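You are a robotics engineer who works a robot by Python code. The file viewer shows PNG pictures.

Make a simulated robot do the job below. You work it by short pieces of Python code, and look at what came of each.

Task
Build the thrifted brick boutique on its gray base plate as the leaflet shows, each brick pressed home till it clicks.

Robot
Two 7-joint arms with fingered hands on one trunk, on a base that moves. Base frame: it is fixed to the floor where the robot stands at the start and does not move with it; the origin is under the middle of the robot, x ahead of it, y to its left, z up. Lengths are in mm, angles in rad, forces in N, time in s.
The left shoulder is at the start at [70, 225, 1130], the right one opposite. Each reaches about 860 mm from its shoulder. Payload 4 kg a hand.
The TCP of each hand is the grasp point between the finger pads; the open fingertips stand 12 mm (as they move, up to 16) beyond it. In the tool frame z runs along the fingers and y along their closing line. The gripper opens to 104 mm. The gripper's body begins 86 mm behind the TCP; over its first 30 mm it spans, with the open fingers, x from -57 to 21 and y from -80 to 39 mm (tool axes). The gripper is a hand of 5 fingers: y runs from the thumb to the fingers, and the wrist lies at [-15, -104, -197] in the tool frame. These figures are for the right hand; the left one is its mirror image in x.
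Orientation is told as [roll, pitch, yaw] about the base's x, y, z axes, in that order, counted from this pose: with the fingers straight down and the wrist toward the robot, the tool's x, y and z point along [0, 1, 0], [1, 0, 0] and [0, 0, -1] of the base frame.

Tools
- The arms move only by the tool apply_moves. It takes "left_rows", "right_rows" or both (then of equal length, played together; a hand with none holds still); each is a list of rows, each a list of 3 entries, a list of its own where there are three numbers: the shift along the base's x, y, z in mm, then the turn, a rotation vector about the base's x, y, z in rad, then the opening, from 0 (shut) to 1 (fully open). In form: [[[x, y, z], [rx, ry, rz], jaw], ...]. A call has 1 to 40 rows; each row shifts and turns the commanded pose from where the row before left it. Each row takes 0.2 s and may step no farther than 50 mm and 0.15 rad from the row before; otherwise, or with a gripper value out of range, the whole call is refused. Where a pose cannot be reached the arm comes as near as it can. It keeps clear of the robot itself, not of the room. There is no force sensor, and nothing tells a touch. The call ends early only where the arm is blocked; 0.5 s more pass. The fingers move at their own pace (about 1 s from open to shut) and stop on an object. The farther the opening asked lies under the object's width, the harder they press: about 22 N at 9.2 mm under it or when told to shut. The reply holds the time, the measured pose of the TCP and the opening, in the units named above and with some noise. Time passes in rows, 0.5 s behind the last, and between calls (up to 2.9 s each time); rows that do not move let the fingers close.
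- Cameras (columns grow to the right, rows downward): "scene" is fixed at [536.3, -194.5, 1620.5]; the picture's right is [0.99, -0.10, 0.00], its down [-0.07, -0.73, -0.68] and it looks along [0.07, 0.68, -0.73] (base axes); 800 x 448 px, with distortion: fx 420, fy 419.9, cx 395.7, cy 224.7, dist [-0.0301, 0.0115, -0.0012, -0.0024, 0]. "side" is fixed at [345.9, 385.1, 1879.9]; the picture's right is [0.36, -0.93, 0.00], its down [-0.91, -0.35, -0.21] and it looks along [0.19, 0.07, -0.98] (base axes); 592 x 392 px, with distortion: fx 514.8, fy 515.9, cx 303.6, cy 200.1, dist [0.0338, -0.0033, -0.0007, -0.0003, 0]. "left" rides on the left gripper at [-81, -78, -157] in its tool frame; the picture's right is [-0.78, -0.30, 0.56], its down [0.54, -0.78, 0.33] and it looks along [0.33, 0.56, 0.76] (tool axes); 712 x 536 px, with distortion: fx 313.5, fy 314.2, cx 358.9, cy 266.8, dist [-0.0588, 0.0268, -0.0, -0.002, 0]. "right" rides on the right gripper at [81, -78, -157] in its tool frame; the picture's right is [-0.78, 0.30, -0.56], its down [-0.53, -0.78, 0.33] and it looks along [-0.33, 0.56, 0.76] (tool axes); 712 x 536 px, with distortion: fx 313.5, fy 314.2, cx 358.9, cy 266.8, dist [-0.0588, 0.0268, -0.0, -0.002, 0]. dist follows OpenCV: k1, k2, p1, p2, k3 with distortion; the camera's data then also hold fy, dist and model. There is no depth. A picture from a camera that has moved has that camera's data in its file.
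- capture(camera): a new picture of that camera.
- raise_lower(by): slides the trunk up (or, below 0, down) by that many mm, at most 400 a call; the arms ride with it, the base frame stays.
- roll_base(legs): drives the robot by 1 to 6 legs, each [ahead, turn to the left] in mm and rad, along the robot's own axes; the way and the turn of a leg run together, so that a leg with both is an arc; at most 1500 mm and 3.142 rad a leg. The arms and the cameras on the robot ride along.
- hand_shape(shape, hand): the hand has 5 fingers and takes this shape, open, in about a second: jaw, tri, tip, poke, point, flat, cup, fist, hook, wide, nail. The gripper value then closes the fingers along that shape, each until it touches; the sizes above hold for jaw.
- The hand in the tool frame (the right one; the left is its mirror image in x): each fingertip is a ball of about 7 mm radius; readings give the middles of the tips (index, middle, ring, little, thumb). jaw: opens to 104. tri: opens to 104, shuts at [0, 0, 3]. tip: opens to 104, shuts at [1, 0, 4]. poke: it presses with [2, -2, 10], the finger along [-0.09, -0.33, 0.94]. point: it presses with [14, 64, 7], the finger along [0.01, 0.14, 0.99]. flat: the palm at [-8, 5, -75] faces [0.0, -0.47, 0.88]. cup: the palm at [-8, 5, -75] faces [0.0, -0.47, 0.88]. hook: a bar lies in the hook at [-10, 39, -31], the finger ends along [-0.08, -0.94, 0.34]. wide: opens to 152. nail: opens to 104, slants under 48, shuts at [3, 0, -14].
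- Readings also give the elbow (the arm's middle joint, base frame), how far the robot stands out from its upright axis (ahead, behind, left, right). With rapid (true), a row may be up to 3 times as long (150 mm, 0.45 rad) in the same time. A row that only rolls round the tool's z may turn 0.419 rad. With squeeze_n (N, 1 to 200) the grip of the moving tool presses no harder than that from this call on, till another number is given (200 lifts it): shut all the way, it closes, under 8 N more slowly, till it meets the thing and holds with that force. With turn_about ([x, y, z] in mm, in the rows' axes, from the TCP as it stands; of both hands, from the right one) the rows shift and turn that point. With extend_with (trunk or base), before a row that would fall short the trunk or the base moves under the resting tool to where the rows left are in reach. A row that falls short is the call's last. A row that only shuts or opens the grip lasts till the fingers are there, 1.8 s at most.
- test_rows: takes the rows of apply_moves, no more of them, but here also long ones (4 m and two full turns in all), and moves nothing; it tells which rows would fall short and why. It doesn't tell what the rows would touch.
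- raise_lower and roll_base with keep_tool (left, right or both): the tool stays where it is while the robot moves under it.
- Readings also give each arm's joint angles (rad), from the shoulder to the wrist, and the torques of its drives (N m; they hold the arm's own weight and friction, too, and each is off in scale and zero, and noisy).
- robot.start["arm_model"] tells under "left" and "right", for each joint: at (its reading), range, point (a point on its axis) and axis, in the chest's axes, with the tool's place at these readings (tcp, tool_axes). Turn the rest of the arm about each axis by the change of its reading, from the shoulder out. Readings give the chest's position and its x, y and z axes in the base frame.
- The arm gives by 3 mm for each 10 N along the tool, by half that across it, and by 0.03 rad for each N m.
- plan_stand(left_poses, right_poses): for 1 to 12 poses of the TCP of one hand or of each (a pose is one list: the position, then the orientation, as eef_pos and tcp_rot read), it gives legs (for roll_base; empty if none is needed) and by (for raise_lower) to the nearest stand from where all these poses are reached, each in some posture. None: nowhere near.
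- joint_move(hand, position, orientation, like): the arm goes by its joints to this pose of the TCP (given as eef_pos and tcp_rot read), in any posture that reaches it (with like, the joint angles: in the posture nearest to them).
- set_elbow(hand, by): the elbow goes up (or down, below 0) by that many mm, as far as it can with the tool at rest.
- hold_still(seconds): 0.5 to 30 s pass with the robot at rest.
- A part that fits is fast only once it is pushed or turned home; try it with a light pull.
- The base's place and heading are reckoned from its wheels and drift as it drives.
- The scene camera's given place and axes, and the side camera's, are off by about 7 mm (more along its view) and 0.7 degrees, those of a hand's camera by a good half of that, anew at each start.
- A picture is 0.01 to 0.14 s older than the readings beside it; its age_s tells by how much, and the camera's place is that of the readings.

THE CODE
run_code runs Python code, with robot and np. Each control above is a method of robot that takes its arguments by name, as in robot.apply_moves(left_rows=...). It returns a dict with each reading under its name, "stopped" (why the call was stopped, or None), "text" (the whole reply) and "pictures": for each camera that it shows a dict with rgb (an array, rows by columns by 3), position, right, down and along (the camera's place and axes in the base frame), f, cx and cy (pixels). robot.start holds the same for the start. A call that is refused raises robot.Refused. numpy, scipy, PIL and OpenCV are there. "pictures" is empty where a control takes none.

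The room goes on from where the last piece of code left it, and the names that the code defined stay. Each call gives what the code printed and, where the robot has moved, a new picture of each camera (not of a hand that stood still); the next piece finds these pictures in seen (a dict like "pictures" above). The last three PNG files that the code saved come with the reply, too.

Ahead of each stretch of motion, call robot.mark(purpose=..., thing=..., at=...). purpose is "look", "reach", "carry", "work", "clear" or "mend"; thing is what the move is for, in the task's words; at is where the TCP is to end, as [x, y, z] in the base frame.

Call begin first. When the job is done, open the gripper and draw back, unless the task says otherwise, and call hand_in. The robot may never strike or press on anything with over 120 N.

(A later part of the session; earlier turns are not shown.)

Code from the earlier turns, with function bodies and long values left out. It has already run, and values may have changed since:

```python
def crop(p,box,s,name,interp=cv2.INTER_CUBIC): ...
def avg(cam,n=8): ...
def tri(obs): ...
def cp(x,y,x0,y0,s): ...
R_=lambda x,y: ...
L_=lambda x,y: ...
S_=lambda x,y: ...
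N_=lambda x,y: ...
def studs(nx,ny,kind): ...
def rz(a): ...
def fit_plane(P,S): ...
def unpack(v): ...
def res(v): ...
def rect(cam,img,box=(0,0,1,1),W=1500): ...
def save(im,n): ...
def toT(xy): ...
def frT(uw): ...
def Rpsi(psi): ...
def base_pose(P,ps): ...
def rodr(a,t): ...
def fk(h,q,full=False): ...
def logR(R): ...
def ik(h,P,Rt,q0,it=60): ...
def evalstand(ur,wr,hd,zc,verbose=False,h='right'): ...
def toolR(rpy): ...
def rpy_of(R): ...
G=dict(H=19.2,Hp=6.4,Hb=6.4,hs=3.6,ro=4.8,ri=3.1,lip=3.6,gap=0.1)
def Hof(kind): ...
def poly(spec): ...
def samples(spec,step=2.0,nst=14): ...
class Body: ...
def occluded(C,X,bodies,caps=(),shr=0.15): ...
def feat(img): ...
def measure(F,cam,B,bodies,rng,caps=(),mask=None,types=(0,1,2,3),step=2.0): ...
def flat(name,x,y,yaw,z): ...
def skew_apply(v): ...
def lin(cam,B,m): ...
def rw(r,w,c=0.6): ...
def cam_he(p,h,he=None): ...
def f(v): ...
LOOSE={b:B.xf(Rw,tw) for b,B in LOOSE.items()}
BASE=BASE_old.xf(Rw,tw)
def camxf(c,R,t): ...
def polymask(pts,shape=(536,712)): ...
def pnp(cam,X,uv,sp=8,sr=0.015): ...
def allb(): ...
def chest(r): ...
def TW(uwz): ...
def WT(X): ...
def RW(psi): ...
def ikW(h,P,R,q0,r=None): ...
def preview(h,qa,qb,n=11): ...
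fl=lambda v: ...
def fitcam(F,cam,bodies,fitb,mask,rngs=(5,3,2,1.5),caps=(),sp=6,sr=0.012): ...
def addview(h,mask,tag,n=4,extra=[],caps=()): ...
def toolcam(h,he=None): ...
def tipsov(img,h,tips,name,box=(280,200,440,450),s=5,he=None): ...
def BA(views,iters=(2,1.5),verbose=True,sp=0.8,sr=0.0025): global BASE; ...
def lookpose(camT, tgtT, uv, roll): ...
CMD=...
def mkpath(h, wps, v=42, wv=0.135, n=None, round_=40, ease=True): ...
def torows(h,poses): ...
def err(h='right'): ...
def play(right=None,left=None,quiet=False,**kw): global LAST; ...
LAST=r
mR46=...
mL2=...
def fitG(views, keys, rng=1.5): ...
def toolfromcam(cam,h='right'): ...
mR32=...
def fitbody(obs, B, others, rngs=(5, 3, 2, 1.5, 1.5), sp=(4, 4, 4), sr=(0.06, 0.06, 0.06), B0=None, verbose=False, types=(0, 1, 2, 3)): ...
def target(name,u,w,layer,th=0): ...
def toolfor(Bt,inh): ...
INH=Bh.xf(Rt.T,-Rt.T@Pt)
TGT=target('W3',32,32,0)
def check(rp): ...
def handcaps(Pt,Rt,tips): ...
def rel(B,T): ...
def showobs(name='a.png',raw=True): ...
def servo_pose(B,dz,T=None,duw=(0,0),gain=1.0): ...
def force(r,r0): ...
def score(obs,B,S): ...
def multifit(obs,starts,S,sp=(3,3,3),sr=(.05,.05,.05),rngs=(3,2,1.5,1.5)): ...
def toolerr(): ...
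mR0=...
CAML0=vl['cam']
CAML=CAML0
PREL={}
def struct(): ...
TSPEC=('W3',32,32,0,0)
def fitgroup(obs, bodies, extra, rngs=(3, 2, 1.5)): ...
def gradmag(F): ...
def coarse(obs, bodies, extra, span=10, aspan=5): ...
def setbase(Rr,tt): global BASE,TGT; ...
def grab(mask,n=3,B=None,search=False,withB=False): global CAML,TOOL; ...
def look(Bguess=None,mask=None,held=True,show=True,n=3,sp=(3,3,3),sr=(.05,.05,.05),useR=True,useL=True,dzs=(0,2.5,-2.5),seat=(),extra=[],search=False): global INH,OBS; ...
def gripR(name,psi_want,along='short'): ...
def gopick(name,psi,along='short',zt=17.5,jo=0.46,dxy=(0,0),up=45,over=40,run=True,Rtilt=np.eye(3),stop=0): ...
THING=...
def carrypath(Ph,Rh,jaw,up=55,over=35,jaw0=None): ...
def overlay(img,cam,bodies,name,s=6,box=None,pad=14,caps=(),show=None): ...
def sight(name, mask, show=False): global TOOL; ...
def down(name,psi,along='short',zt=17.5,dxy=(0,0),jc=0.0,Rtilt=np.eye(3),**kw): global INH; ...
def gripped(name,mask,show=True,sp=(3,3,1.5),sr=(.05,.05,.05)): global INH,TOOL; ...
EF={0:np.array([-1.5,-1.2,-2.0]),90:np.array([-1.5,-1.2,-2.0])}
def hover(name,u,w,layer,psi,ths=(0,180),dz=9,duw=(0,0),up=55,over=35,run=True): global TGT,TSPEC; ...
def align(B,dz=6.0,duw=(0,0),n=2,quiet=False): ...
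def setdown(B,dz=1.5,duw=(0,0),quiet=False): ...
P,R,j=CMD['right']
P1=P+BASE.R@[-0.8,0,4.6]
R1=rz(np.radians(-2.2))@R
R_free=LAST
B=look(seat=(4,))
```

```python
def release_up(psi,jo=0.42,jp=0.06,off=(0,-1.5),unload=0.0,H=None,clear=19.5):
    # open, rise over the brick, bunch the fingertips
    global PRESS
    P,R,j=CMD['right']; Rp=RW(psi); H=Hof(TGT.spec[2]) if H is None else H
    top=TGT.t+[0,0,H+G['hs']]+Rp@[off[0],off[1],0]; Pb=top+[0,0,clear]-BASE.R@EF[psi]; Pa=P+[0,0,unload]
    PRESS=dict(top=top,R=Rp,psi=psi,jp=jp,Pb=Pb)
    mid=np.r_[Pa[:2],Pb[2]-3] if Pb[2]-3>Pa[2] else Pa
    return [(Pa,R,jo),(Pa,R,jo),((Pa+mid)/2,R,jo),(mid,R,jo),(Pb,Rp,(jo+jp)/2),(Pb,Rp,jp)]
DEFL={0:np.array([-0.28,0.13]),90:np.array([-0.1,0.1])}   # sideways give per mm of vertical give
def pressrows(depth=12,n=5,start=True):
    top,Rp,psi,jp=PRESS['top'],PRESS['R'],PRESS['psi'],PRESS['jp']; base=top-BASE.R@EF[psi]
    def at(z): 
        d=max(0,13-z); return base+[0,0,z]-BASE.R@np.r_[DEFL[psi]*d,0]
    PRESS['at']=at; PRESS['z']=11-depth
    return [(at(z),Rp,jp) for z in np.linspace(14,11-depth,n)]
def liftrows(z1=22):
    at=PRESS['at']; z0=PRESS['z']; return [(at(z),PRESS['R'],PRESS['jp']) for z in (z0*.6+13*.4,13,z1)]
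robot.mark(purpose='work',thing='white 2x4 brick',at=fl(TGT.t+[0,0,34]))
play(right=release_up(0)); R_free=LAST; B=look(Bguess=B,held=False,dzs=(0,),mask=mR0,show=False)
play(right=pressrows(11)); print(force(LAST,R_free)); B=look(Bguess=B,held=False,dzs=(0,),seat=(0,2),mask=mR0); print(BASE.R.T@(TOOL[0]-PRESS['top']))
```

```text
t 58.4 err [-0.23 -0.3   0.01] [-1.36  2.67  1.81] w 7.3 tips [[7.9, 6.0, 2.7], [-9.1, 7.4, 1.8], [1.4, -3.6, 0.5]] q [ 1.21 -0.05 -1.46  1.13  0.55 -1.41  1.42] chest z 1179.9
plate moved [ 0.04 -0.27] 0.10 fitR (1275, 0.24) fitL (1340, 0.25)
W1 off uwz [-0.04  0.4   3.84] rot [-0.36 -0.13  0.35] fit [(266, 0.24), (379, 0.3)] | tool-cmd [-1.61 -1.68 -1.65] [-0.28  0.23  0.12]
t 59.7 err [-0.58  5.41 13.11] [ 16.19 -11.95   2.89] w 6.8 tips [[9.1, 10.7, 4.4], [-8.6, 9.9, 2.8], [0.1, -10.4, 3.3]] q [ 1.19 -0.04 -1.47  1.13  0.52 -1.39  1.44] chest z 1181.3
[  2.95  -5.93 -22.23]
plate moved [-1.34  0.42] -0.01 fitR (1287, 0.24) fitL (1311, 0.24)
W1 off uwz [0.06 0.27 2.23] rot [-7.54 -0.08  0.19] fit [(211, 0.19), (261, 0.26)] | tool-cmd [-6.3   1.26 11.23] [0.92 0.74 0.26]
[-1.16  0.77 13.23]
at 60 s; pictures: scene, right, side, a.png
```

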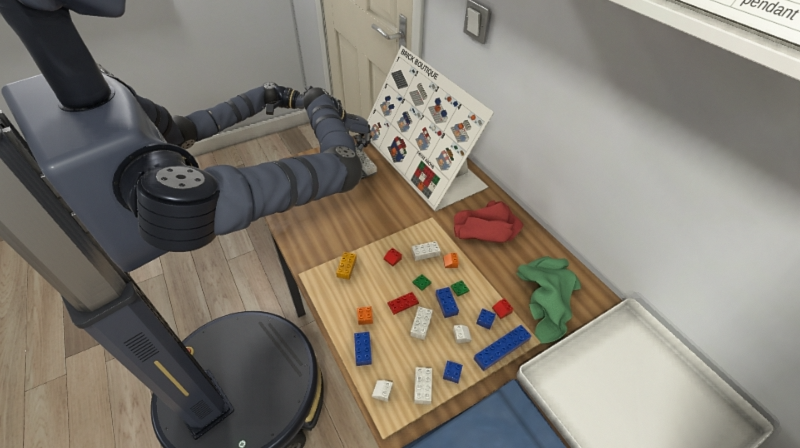

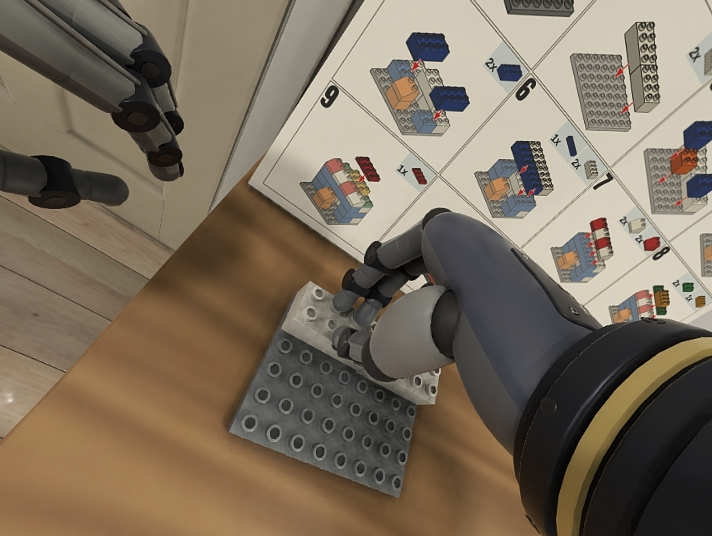

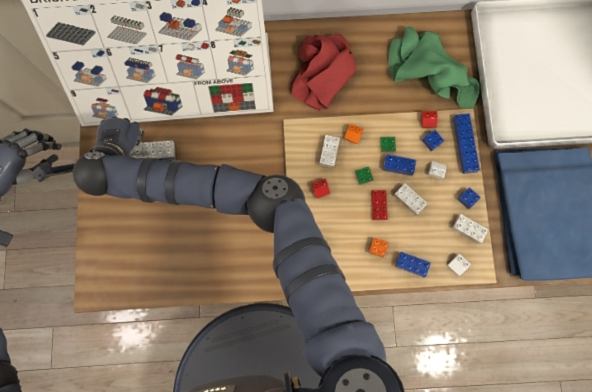

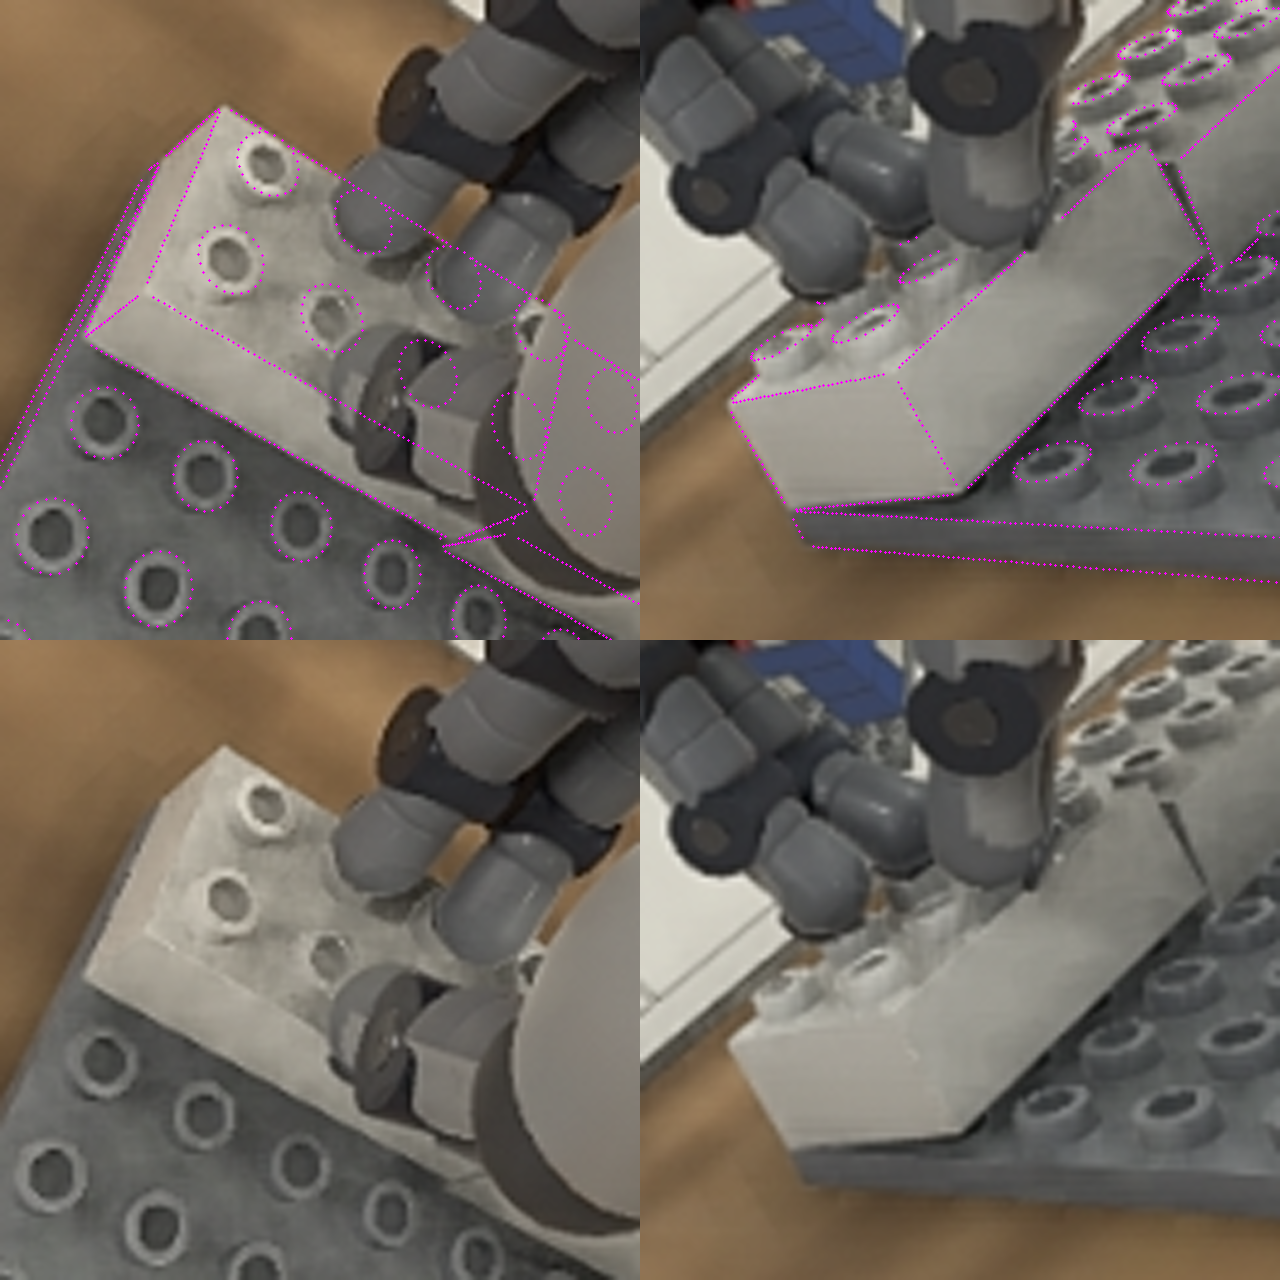

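```python
up=liftrows(19)
PRESS['top']=TGT.t+[0,0,23.7]+PRESS['R']@[0,-14.5,0]
Pb=PRESS['top']+[0,0,19]-BASE.R@EF[0]
play(right=up+[up[-1],(Pb,PRESS['R'],0.06),(Pb,PRESS['R'],0.06)]+pressrows(11)); print(force(LAST,R_free)); B=look(Bguess=B,held=False,dzs=(0,),seat=(0,2),mask=mR0); print(BASE.R.T@(TOOL[0]-PRESS['top']))
```

```text
t 62.4 err [-1.16  3.04 12.81] [17.5  -5.65  5.89] w 5.4 tips [[8.9, 8.4, 4.2], [-8.9, 7.6, 2.9], [0.1, -10.4, 3.3]] q [ 1.19 -0.04 -1.48  1.19  0.53 -1.42  1.47] chest z 1179.3
[  5.02  -0.88 -18.92]
plate moved [-0.81  0.01] -0.02 fitR (1113, 0.25) fitL (1184, 0.23)
W1 off uwz [0.24 0.7  0.61] rot [ 2.62 -0.52  0.2 ] fit [(166, 0.18), (217, 0.28)] | tool-cmd [-7.43 -0.87 10.37] [0.66 0.87 0.31]
[-2.29 -1.36 12.37]
at 62 s; pictures: scene, right, side, a.png
```

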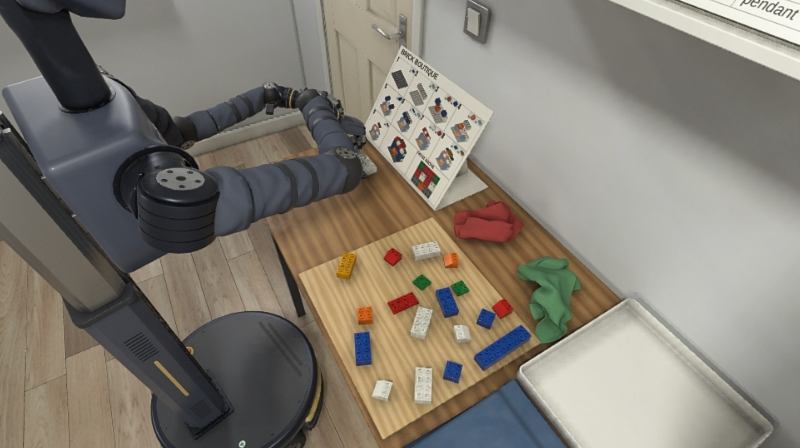

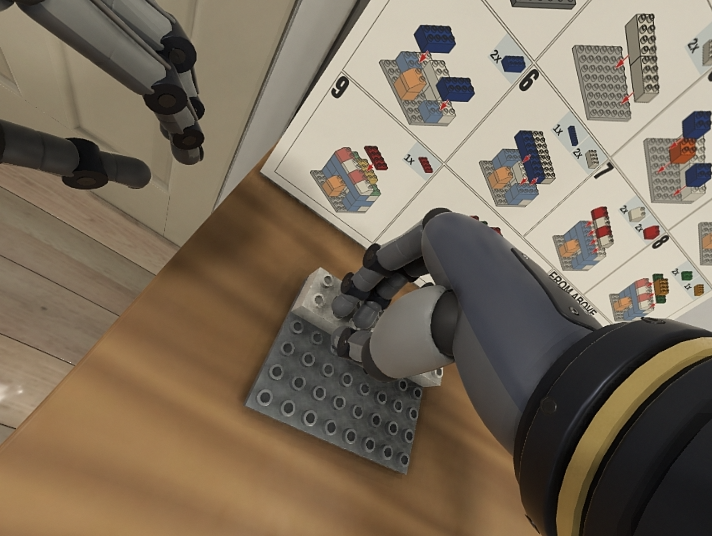

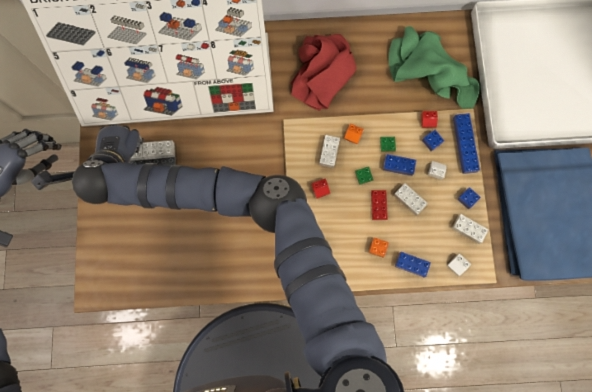

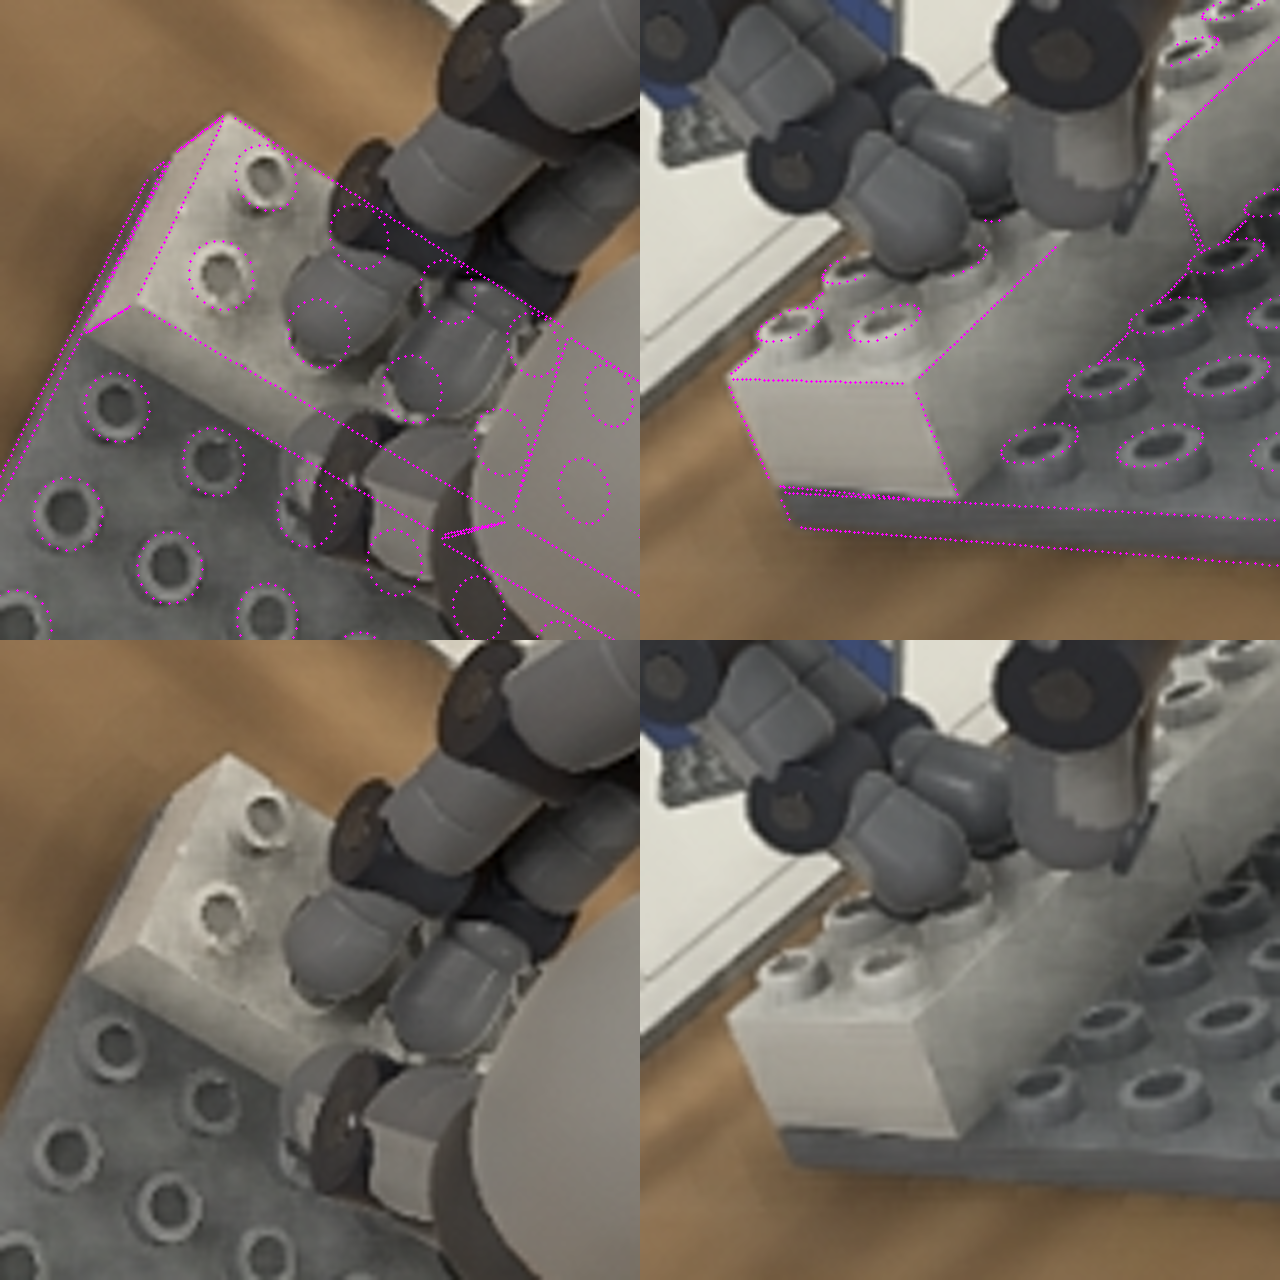

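```python
def repress(off,depth=13,z1=18):
    up=liftrows(z1); H=Hof(TGT.spec[2])
    PRESS['top']=TGT.t+[0,0,H+G['hs']]+PRESS['R']@[off[0],off[1],0]
    Pb=PRESS['top']+[0,0,z1]-BASE.R@EF[PRESS['psi']]
    return up+[up[-1],(Pb,PRESS['R'],PRESS['jp'])]+pressrows(depth)
DEFL[0]=np.array([-0.38,0.1])
play(right=repress((0,-7),15)); print(force(LAST,R_free)); B=look(Bguess=B,held=False,dzs=(0,),seat=(0,),mask=mR0); print(BASE.R.T@(TOOL[0]-PRESS['top']))
```

```text
t 64.9 err [-0.57  7.84 15.51] [ 28.28 -11.36   6.04] w 5.9 tips [[8.7, 10.6, 4.0], [-8.0, 9.4, 4.5], [0.1, -10.4, 3.3]] q [ 1.19 -0.04 -1.47  1.17  0.51 -1.39  1.45] chest z 1179.4
[  7.46  -5.34 -25.49]
plate moved [0.82 0.1 ] -0.03 fitR (1255, 0.24) fitL (1278, 0.23)
W1 off uwz [0.19 0.61 0.14] rot [ 0.21 -0.49  0.37] fit [(203, 0.18), (253, 0.28)] | tool-cmd [-9.46  1.07 14.27] [1.3  1.34 0.4 ]
[-1.5   0.57 12.27]
at 65 s; pictures: scene, right, side, a.png
```

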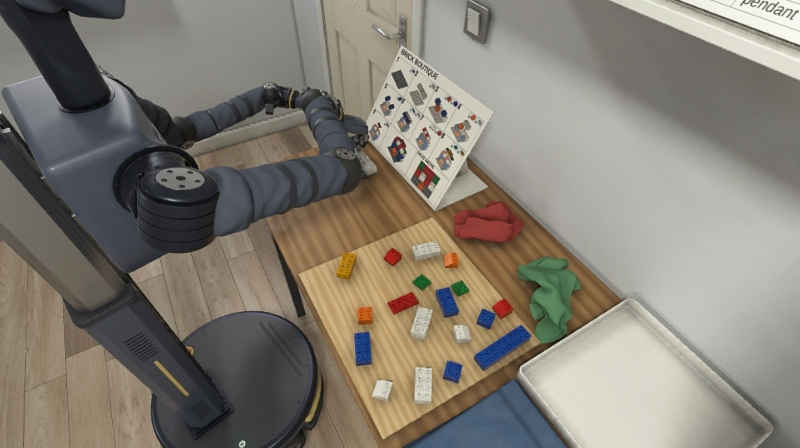

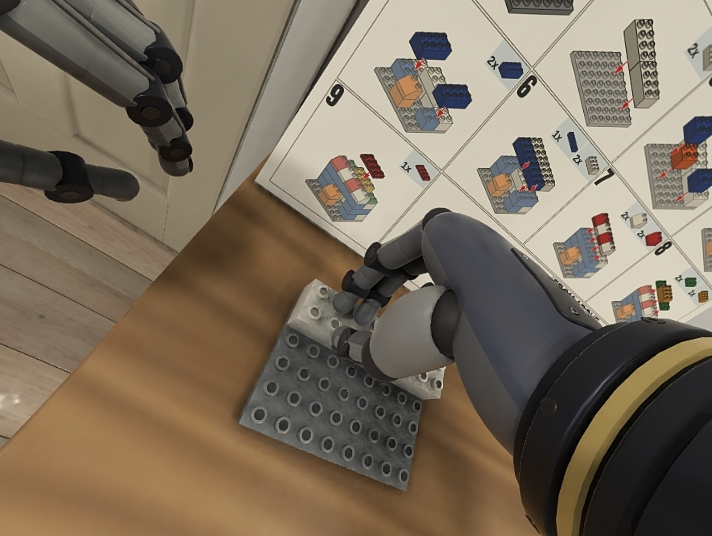

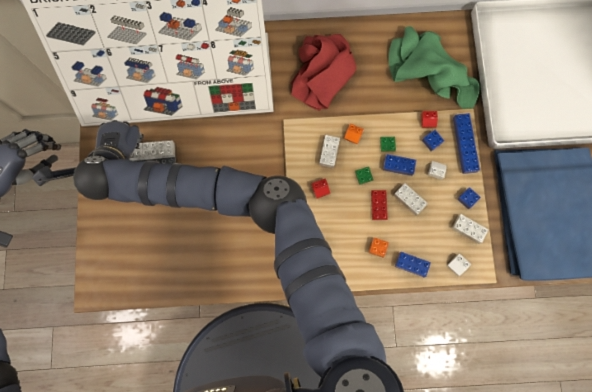

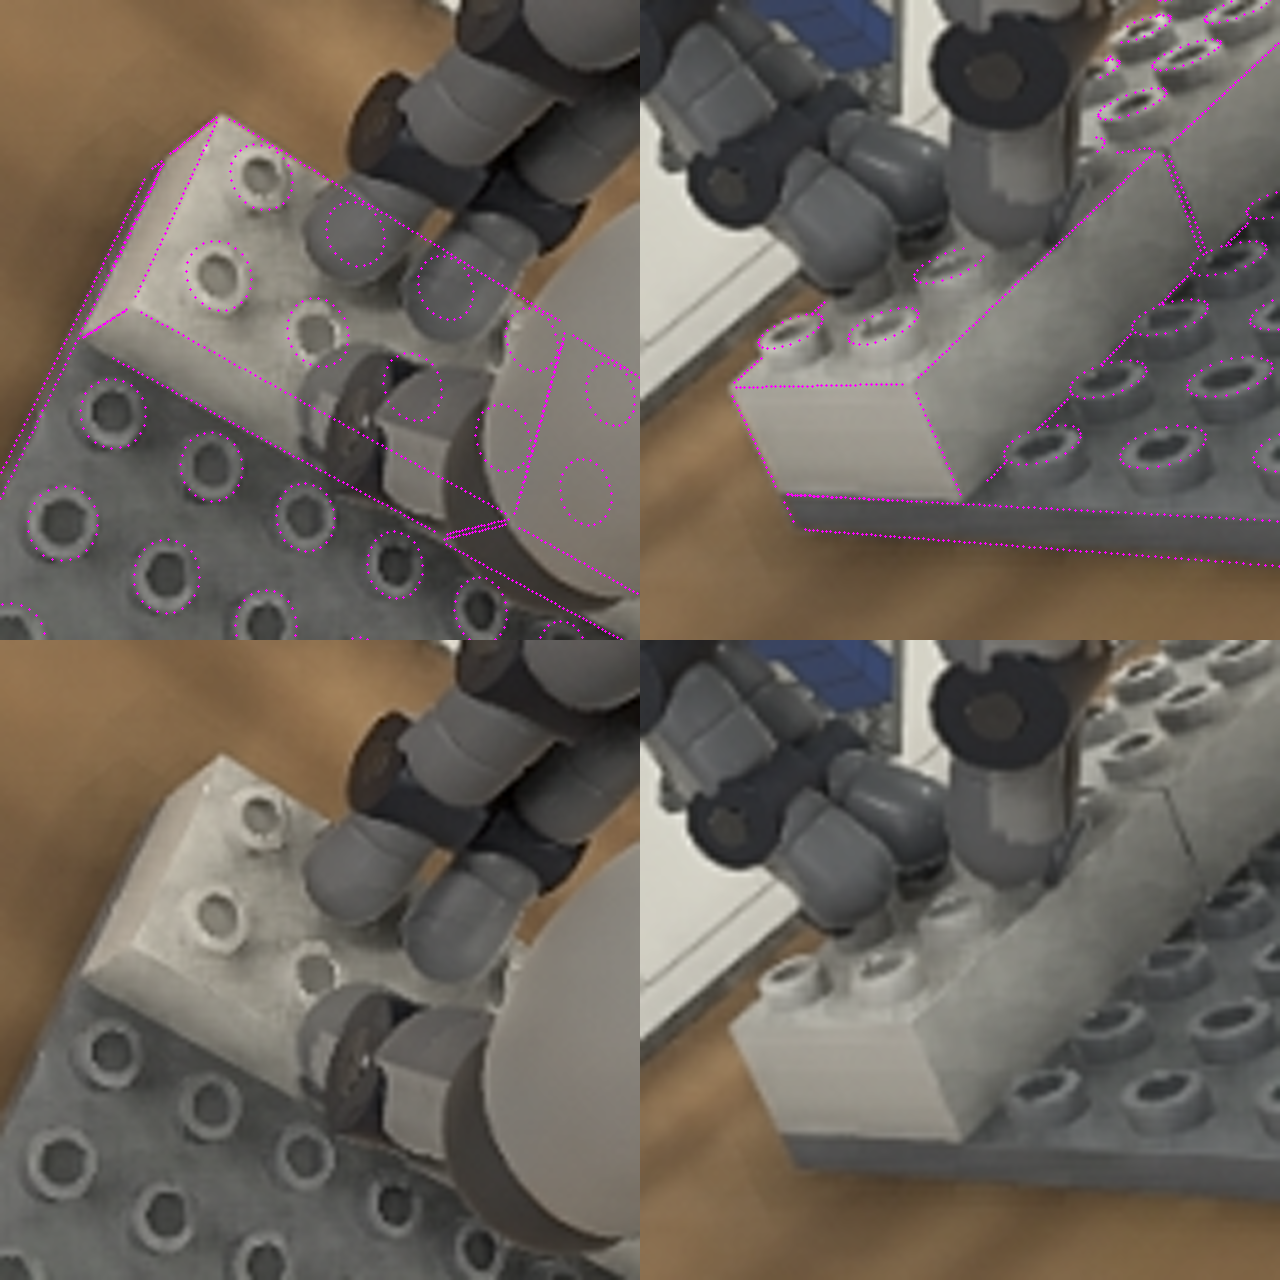

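```python
def gopick(name,psi,along='short',zt=17.5,jo=0.46,dxy=(0,0),up=40,over=30,run=True,Rtilt=np.eye(3),stop=28,pre=None,**kw):
    B=LOOSE[name]; Rg,ps=gripR(name,psi,along); Rg=Rg@Rtilt; Pg=B.t+[0,0,zt+stop]+Rg@[dxy[0],dxy[1],0]
    save_=list(CMD['right']); pre=pre or []
    if pre: CMD['right']=list(pre[-1])
    rp=pre+carrypath(Pg,Rg,jo,up=up,over=over); CMD['right']=save_
    print(name,'psi',round(ps,1),'rows',len(rp),'at',WT(Pg))
    if not check(rp): return None
    if run:
        robot.mark(purpose='reach',thing=THING[name],at=fl(Pg-[0,0,stop])); play(right=rp,**kw)
    return rp
def done(): PREL[TSPEC[0]]=TSPEC[1:]
def verify(names=None,show=True):
    # left camera alone: height and tilt of placed bricks, with their place on the grid taken as given
    global CAML
    pl=avg('left',4); Fl=feat(pl['f32']); S=struct(); b0=BASE
    Pt,Rt=np.array(LAST['right_eef_pos']),toolR(LAST['right_tcp_rot']); caps=handcaps(Pt,Rt,LAST['right_fingertips'])
    mv=setbase(*fitgroup([(Fl,CAML0,mL2,caps)],S,[],(3,2,1.5,1.2))); S=struct()
    names=names or [list(PREL)[-1]]; ref=[b for b in S if b.name not in names[-1:]]
    CAML=fitcam(Fl,CAML0,S,ref,mL2,(1.5,1.2),caps=caps,sp=1.0,sr=0.004)
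    for b in S:
        if b.name in names:
            B=fitbody([(Fl,CAML,mL2,caps)],b,[x for x in S if x is not b],rngs=(2.5,1.5,1.2),sp=(.15,.15,3),sr=(.05,.05,.003)); d,a=rel(B,b); print('verify',b.name,'dz',round(d[2],2),'tilt',a[:2],B.q,'plate moved',mv[0][:2],round(mv[1],2))
    if show:
        uv=np.vstack([CAML.proj(b.w(poly(b.spec)[0].reshape(-1,3))) for b in S]); box=(int(uv[:,0].min())-8,max(0,int(uv[:,1].min())-14),min(712,int(uv[:,0].max())+8),int(uv[:,1].max())+8)
        img=255*(pl['f32']/255.)**0.8; crop(np.clip(img,0,255).astype(np.uint8),box,5,'v.png')
done()
gopick('B2a',40,dxy=(3,0),pre=liftrows(20)); verify(['W3','W1']); sight('B2a',mR46)
```

```text
B2a psi 39.8 rows 26 at [ 681.09 -137.46  853.19]
t 70.5 err [-0.22  1.28 -0.59] [-2.88  3.42 -2.71] w 47.7 tips [[9.5, 30.3, 4.4], [-7.5, 30.5, 3.2], [1.1, -31.7, 3.3]] q [ 1.38  1.89 -1.85  1.61  2.31 -0.76 -1.24] chest z 1178.4
verify W3 dz 0.09 tilt [ 0.01 -0.12] [(341, 0.25)] plate moved [ 2.2  -1.29] 0.02
verify W1 dz 0.13 tilt [-0.1  0.1] [(410, 0.25)] plate moved [ 2.2  -1.29] 0.02
B2a shift [ 0.13 -0.06 -0.  ] 0.44 [(265, 0.19)] tool-cmd [ 0.99 -1.62 -0.46]
at 71 s; pictures: scene, right, side, v.png
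```

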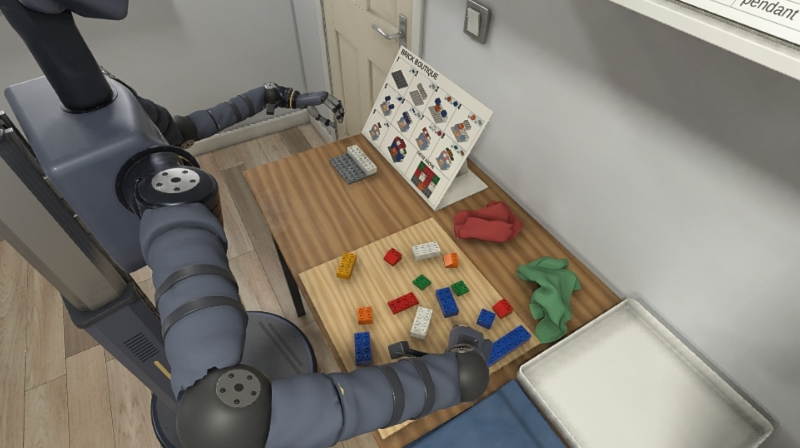

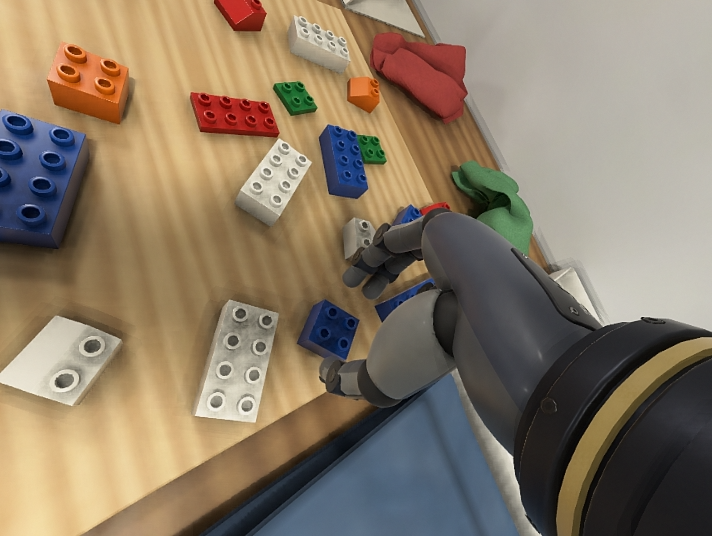

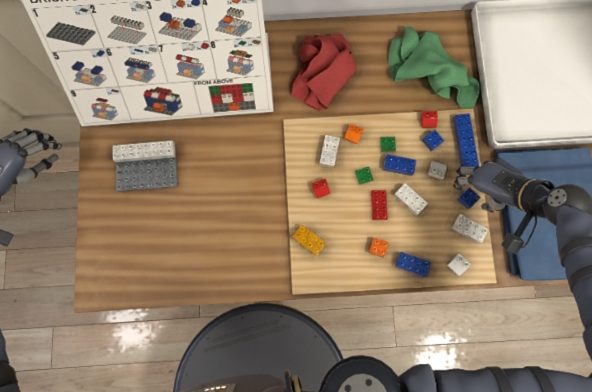

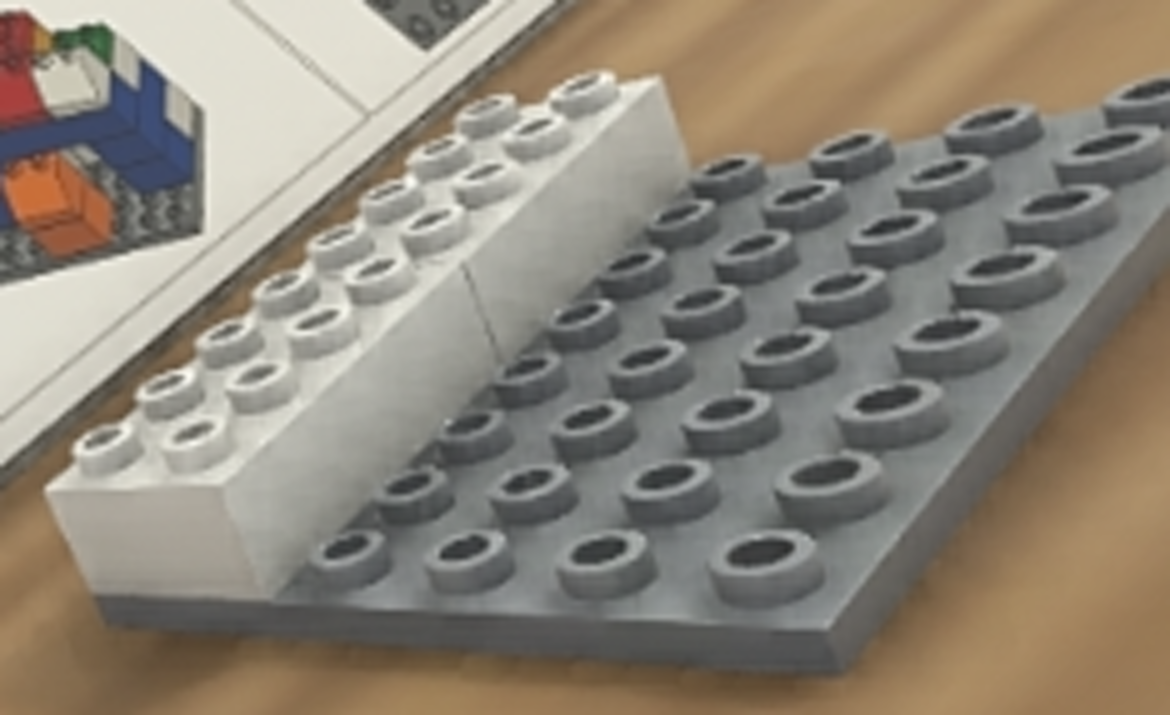

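```python
down('B2a',40,dxy=(2.5,0),jc=0.21); gripped('B2a',mR32)
```

```text
t 73.0 err [-0.81  1.24 -0.02] [-0.15  2.23 -2.45] w 22.5 tips [[9.3, 18.5, 4.1], [-8.9, 17.5, 3.2], [-0.1, -17.9, 2.5]] q [ 1.4   1.85 -1.95  1.57  2.38 -0.7  -1.33] chest z 1178.4
gripped B2a t=[-2.78  1.45 18.04] rpy=[-179.49   -2.68   89.11] [(163, 0.23)] lift -0.55 tilt [0.67 2.89]
at 73 s; pictures: scene, right, side, a.png
```

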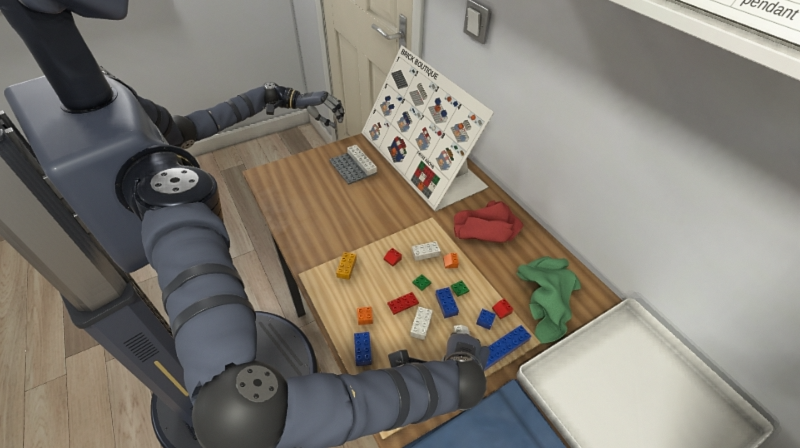

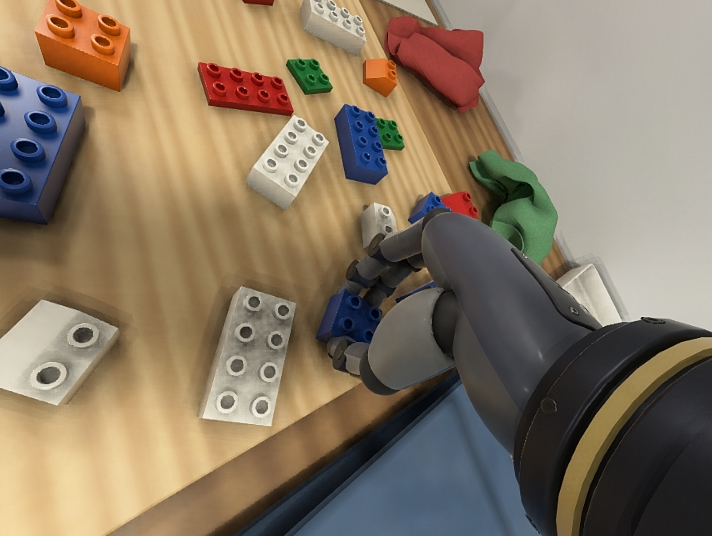

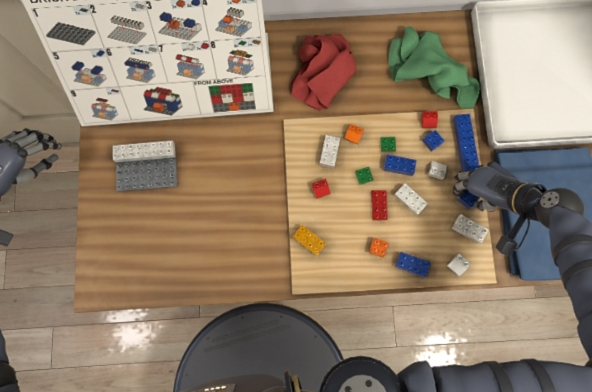

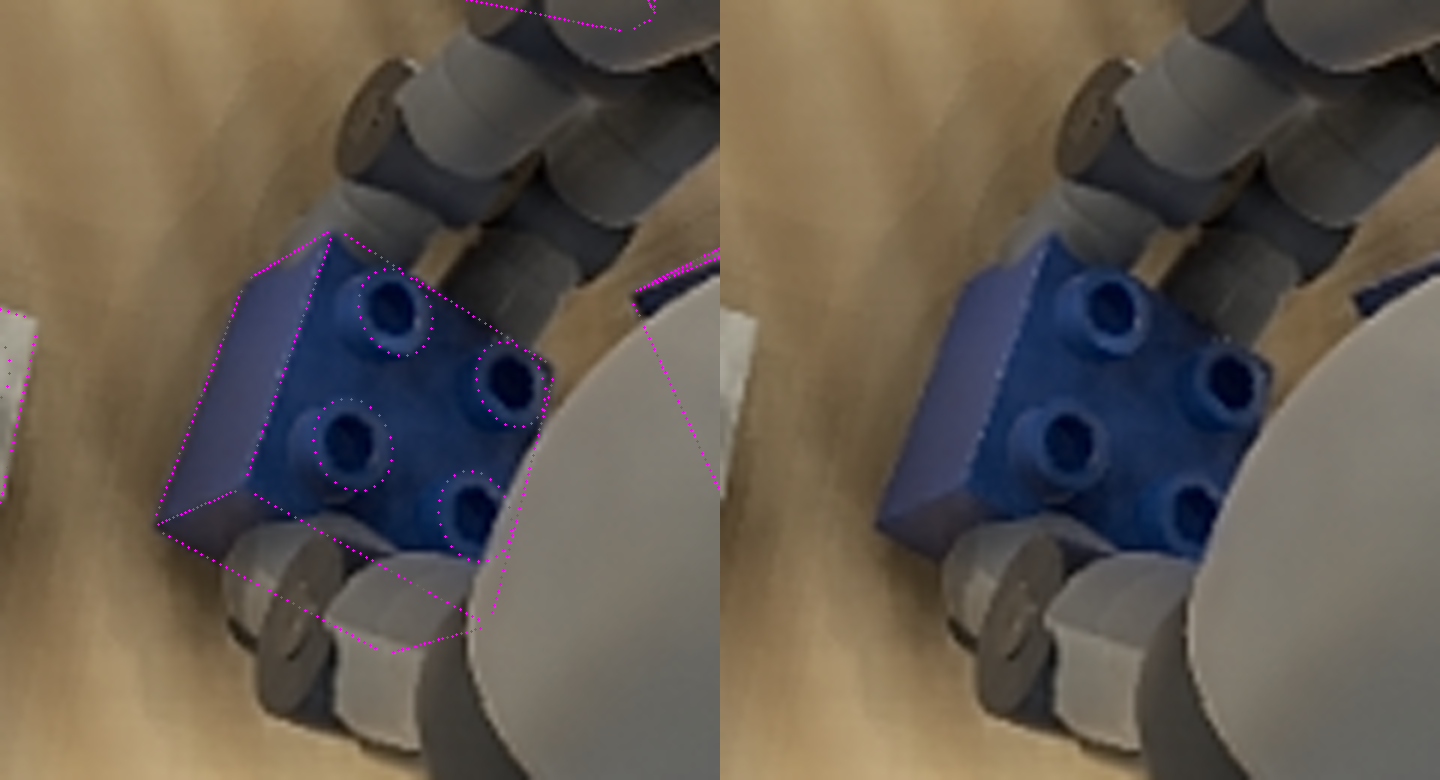

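```python
hover('B2a',48,0,0,90,ths=(0,90,180,270),dz=9,duw=(0,-4.5),up=50,over=40); R_free=LAST; B=look()
```

```text
('B2a', 48, 0, 0, 180) rot from nominal 2.9 rows 21
t 77.6 err [-0.39  1.78 -0.12] [ 2.24  4.58 -2.9 ] w 21.7 tips [[8.8, 16.3, 4.0], [-9.6, 18.6, 3.6], [-0.6, -19.9, 2.8]] q [ 1.27  0.41 -1.59  1.34  1.72 -0.75 -0.62] chest z 1182.1
plate moved [0.55 0.  ] -0.02 fitR (686, 0.17) fitL (1512, 0.28)
B2a off uwz [ 0.36 -5.85 10.84] rot [-1.63  0.59  1.13] fit [(168, 0.33), (102, 0.14)] | tool-cmd [-3.09 -1.69 -0.83] [-0.3   0.02 -0.23] inh [-2.04 -1.02 17.23] [-178.1    -2.09   87.78]
at 78 s; pictures: scene, right, side, a.png
```

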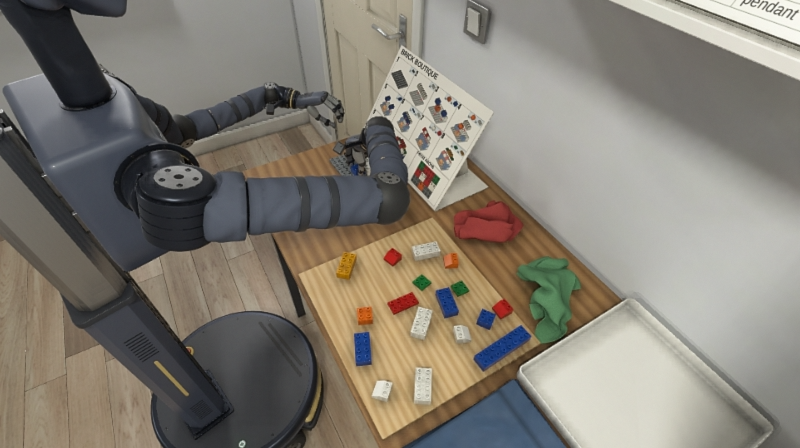

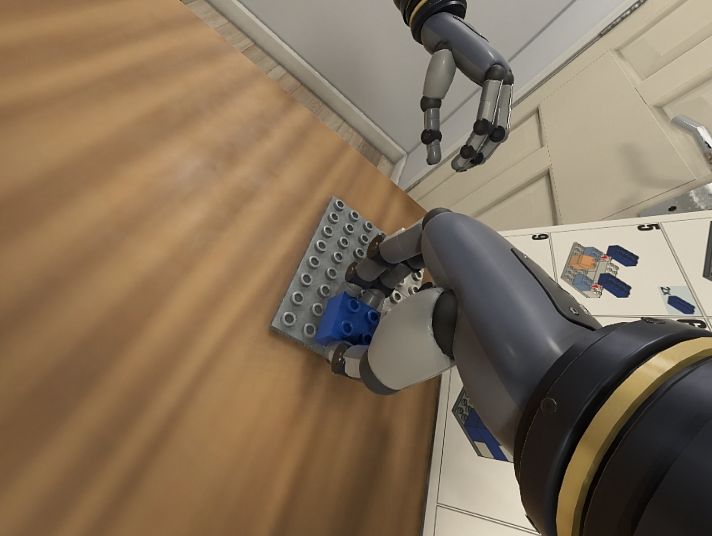

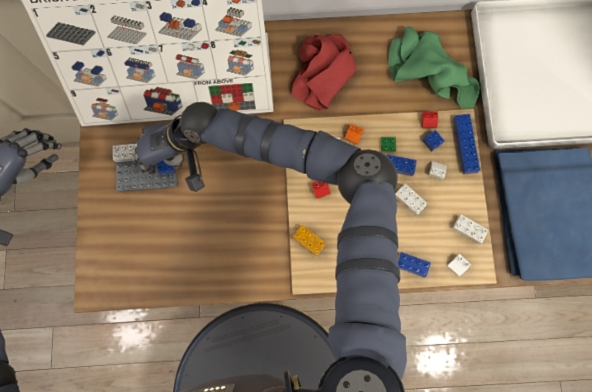

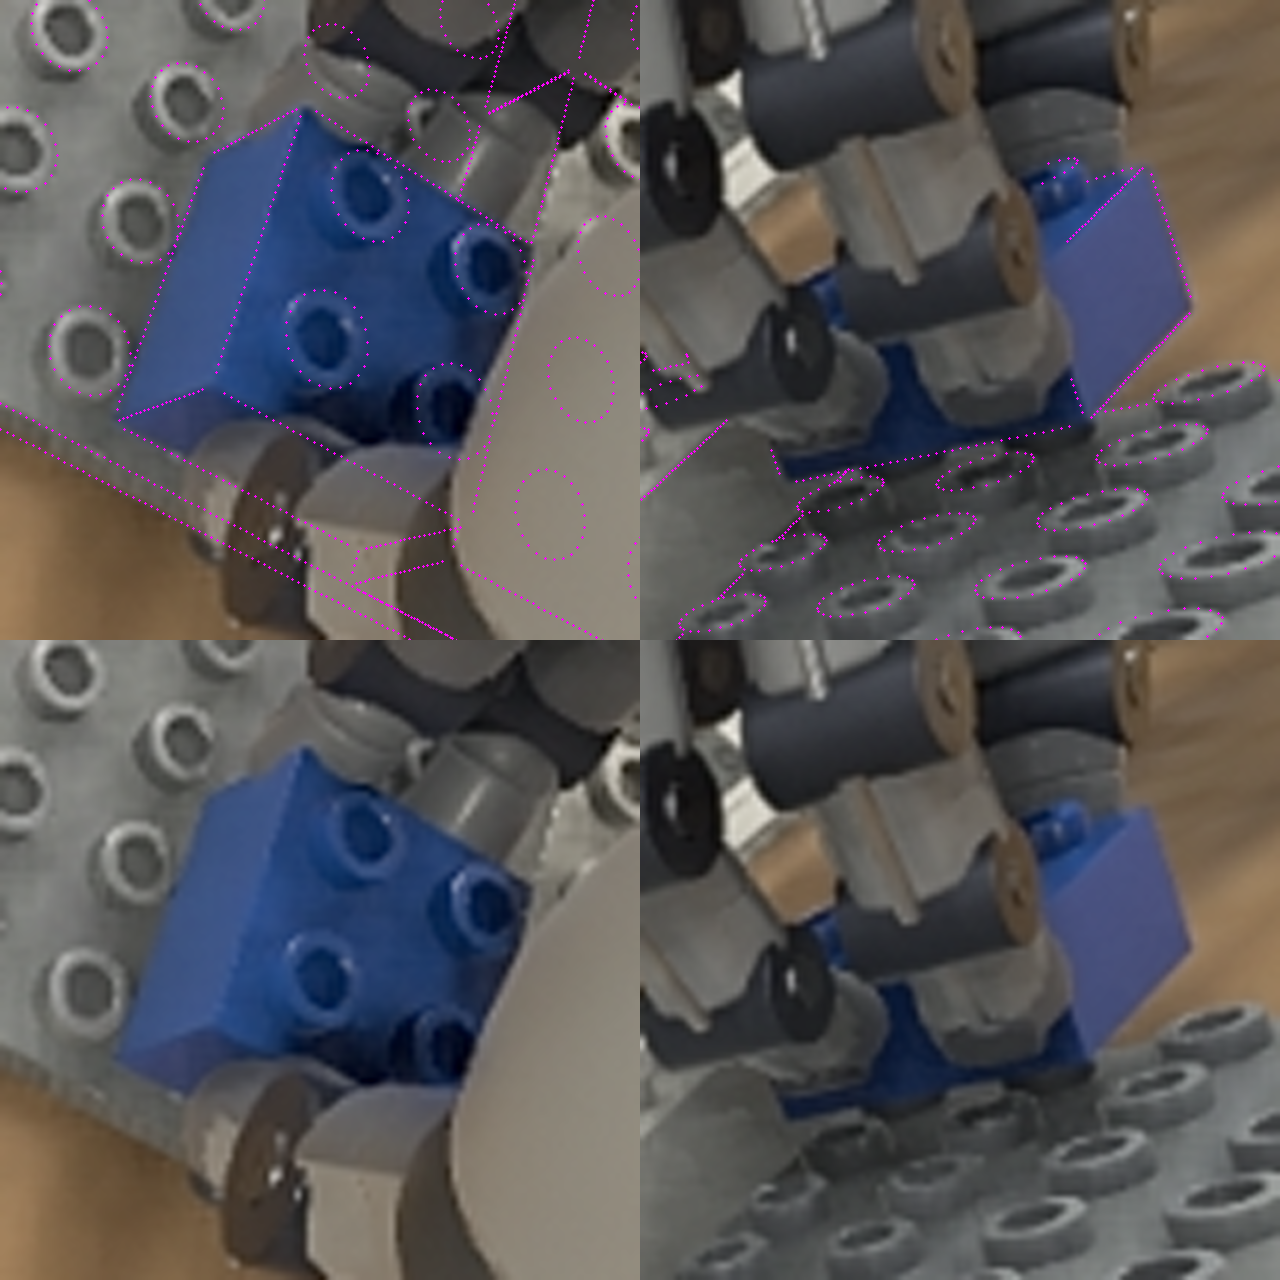

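```python
EF[90]=np.array([-2.8,-1.5,-1.0])
align(B,5.8,(0.1,-0.6),n=3); R_free=LAST; B=look()
```

```text
t 78.5 err [-2.62  1.08 -1.71] [ 1.96 -0.35  4.37] w 21.7 tips [[8.8, 16.3, 4.0], [-9.6, 18.6, 3.6], [-0.6, -19.9, 2.8]] q [ 1.28  0.4  -1.61  1.34  1.67 -0.73 -0.58] chest z 1182.1
plate moved [-0.6  -0.08] -0.02 fitR (770, 0.18) fitL (1426, 0.27)
B2a off uwz [ 0.74 -0.27  5.25] rot [0.15 0.28 0.37] fit [(170, 0.3), (101, 0.15)] | tool-cmd [-2.87 -1.56 -1.22] [-0.22  0.06  0.06] inh [-2.11 -0.87 17.41] [-178.18   -1.85   87.73]
at 79 s; pictures: scene, right, side, a.png
```

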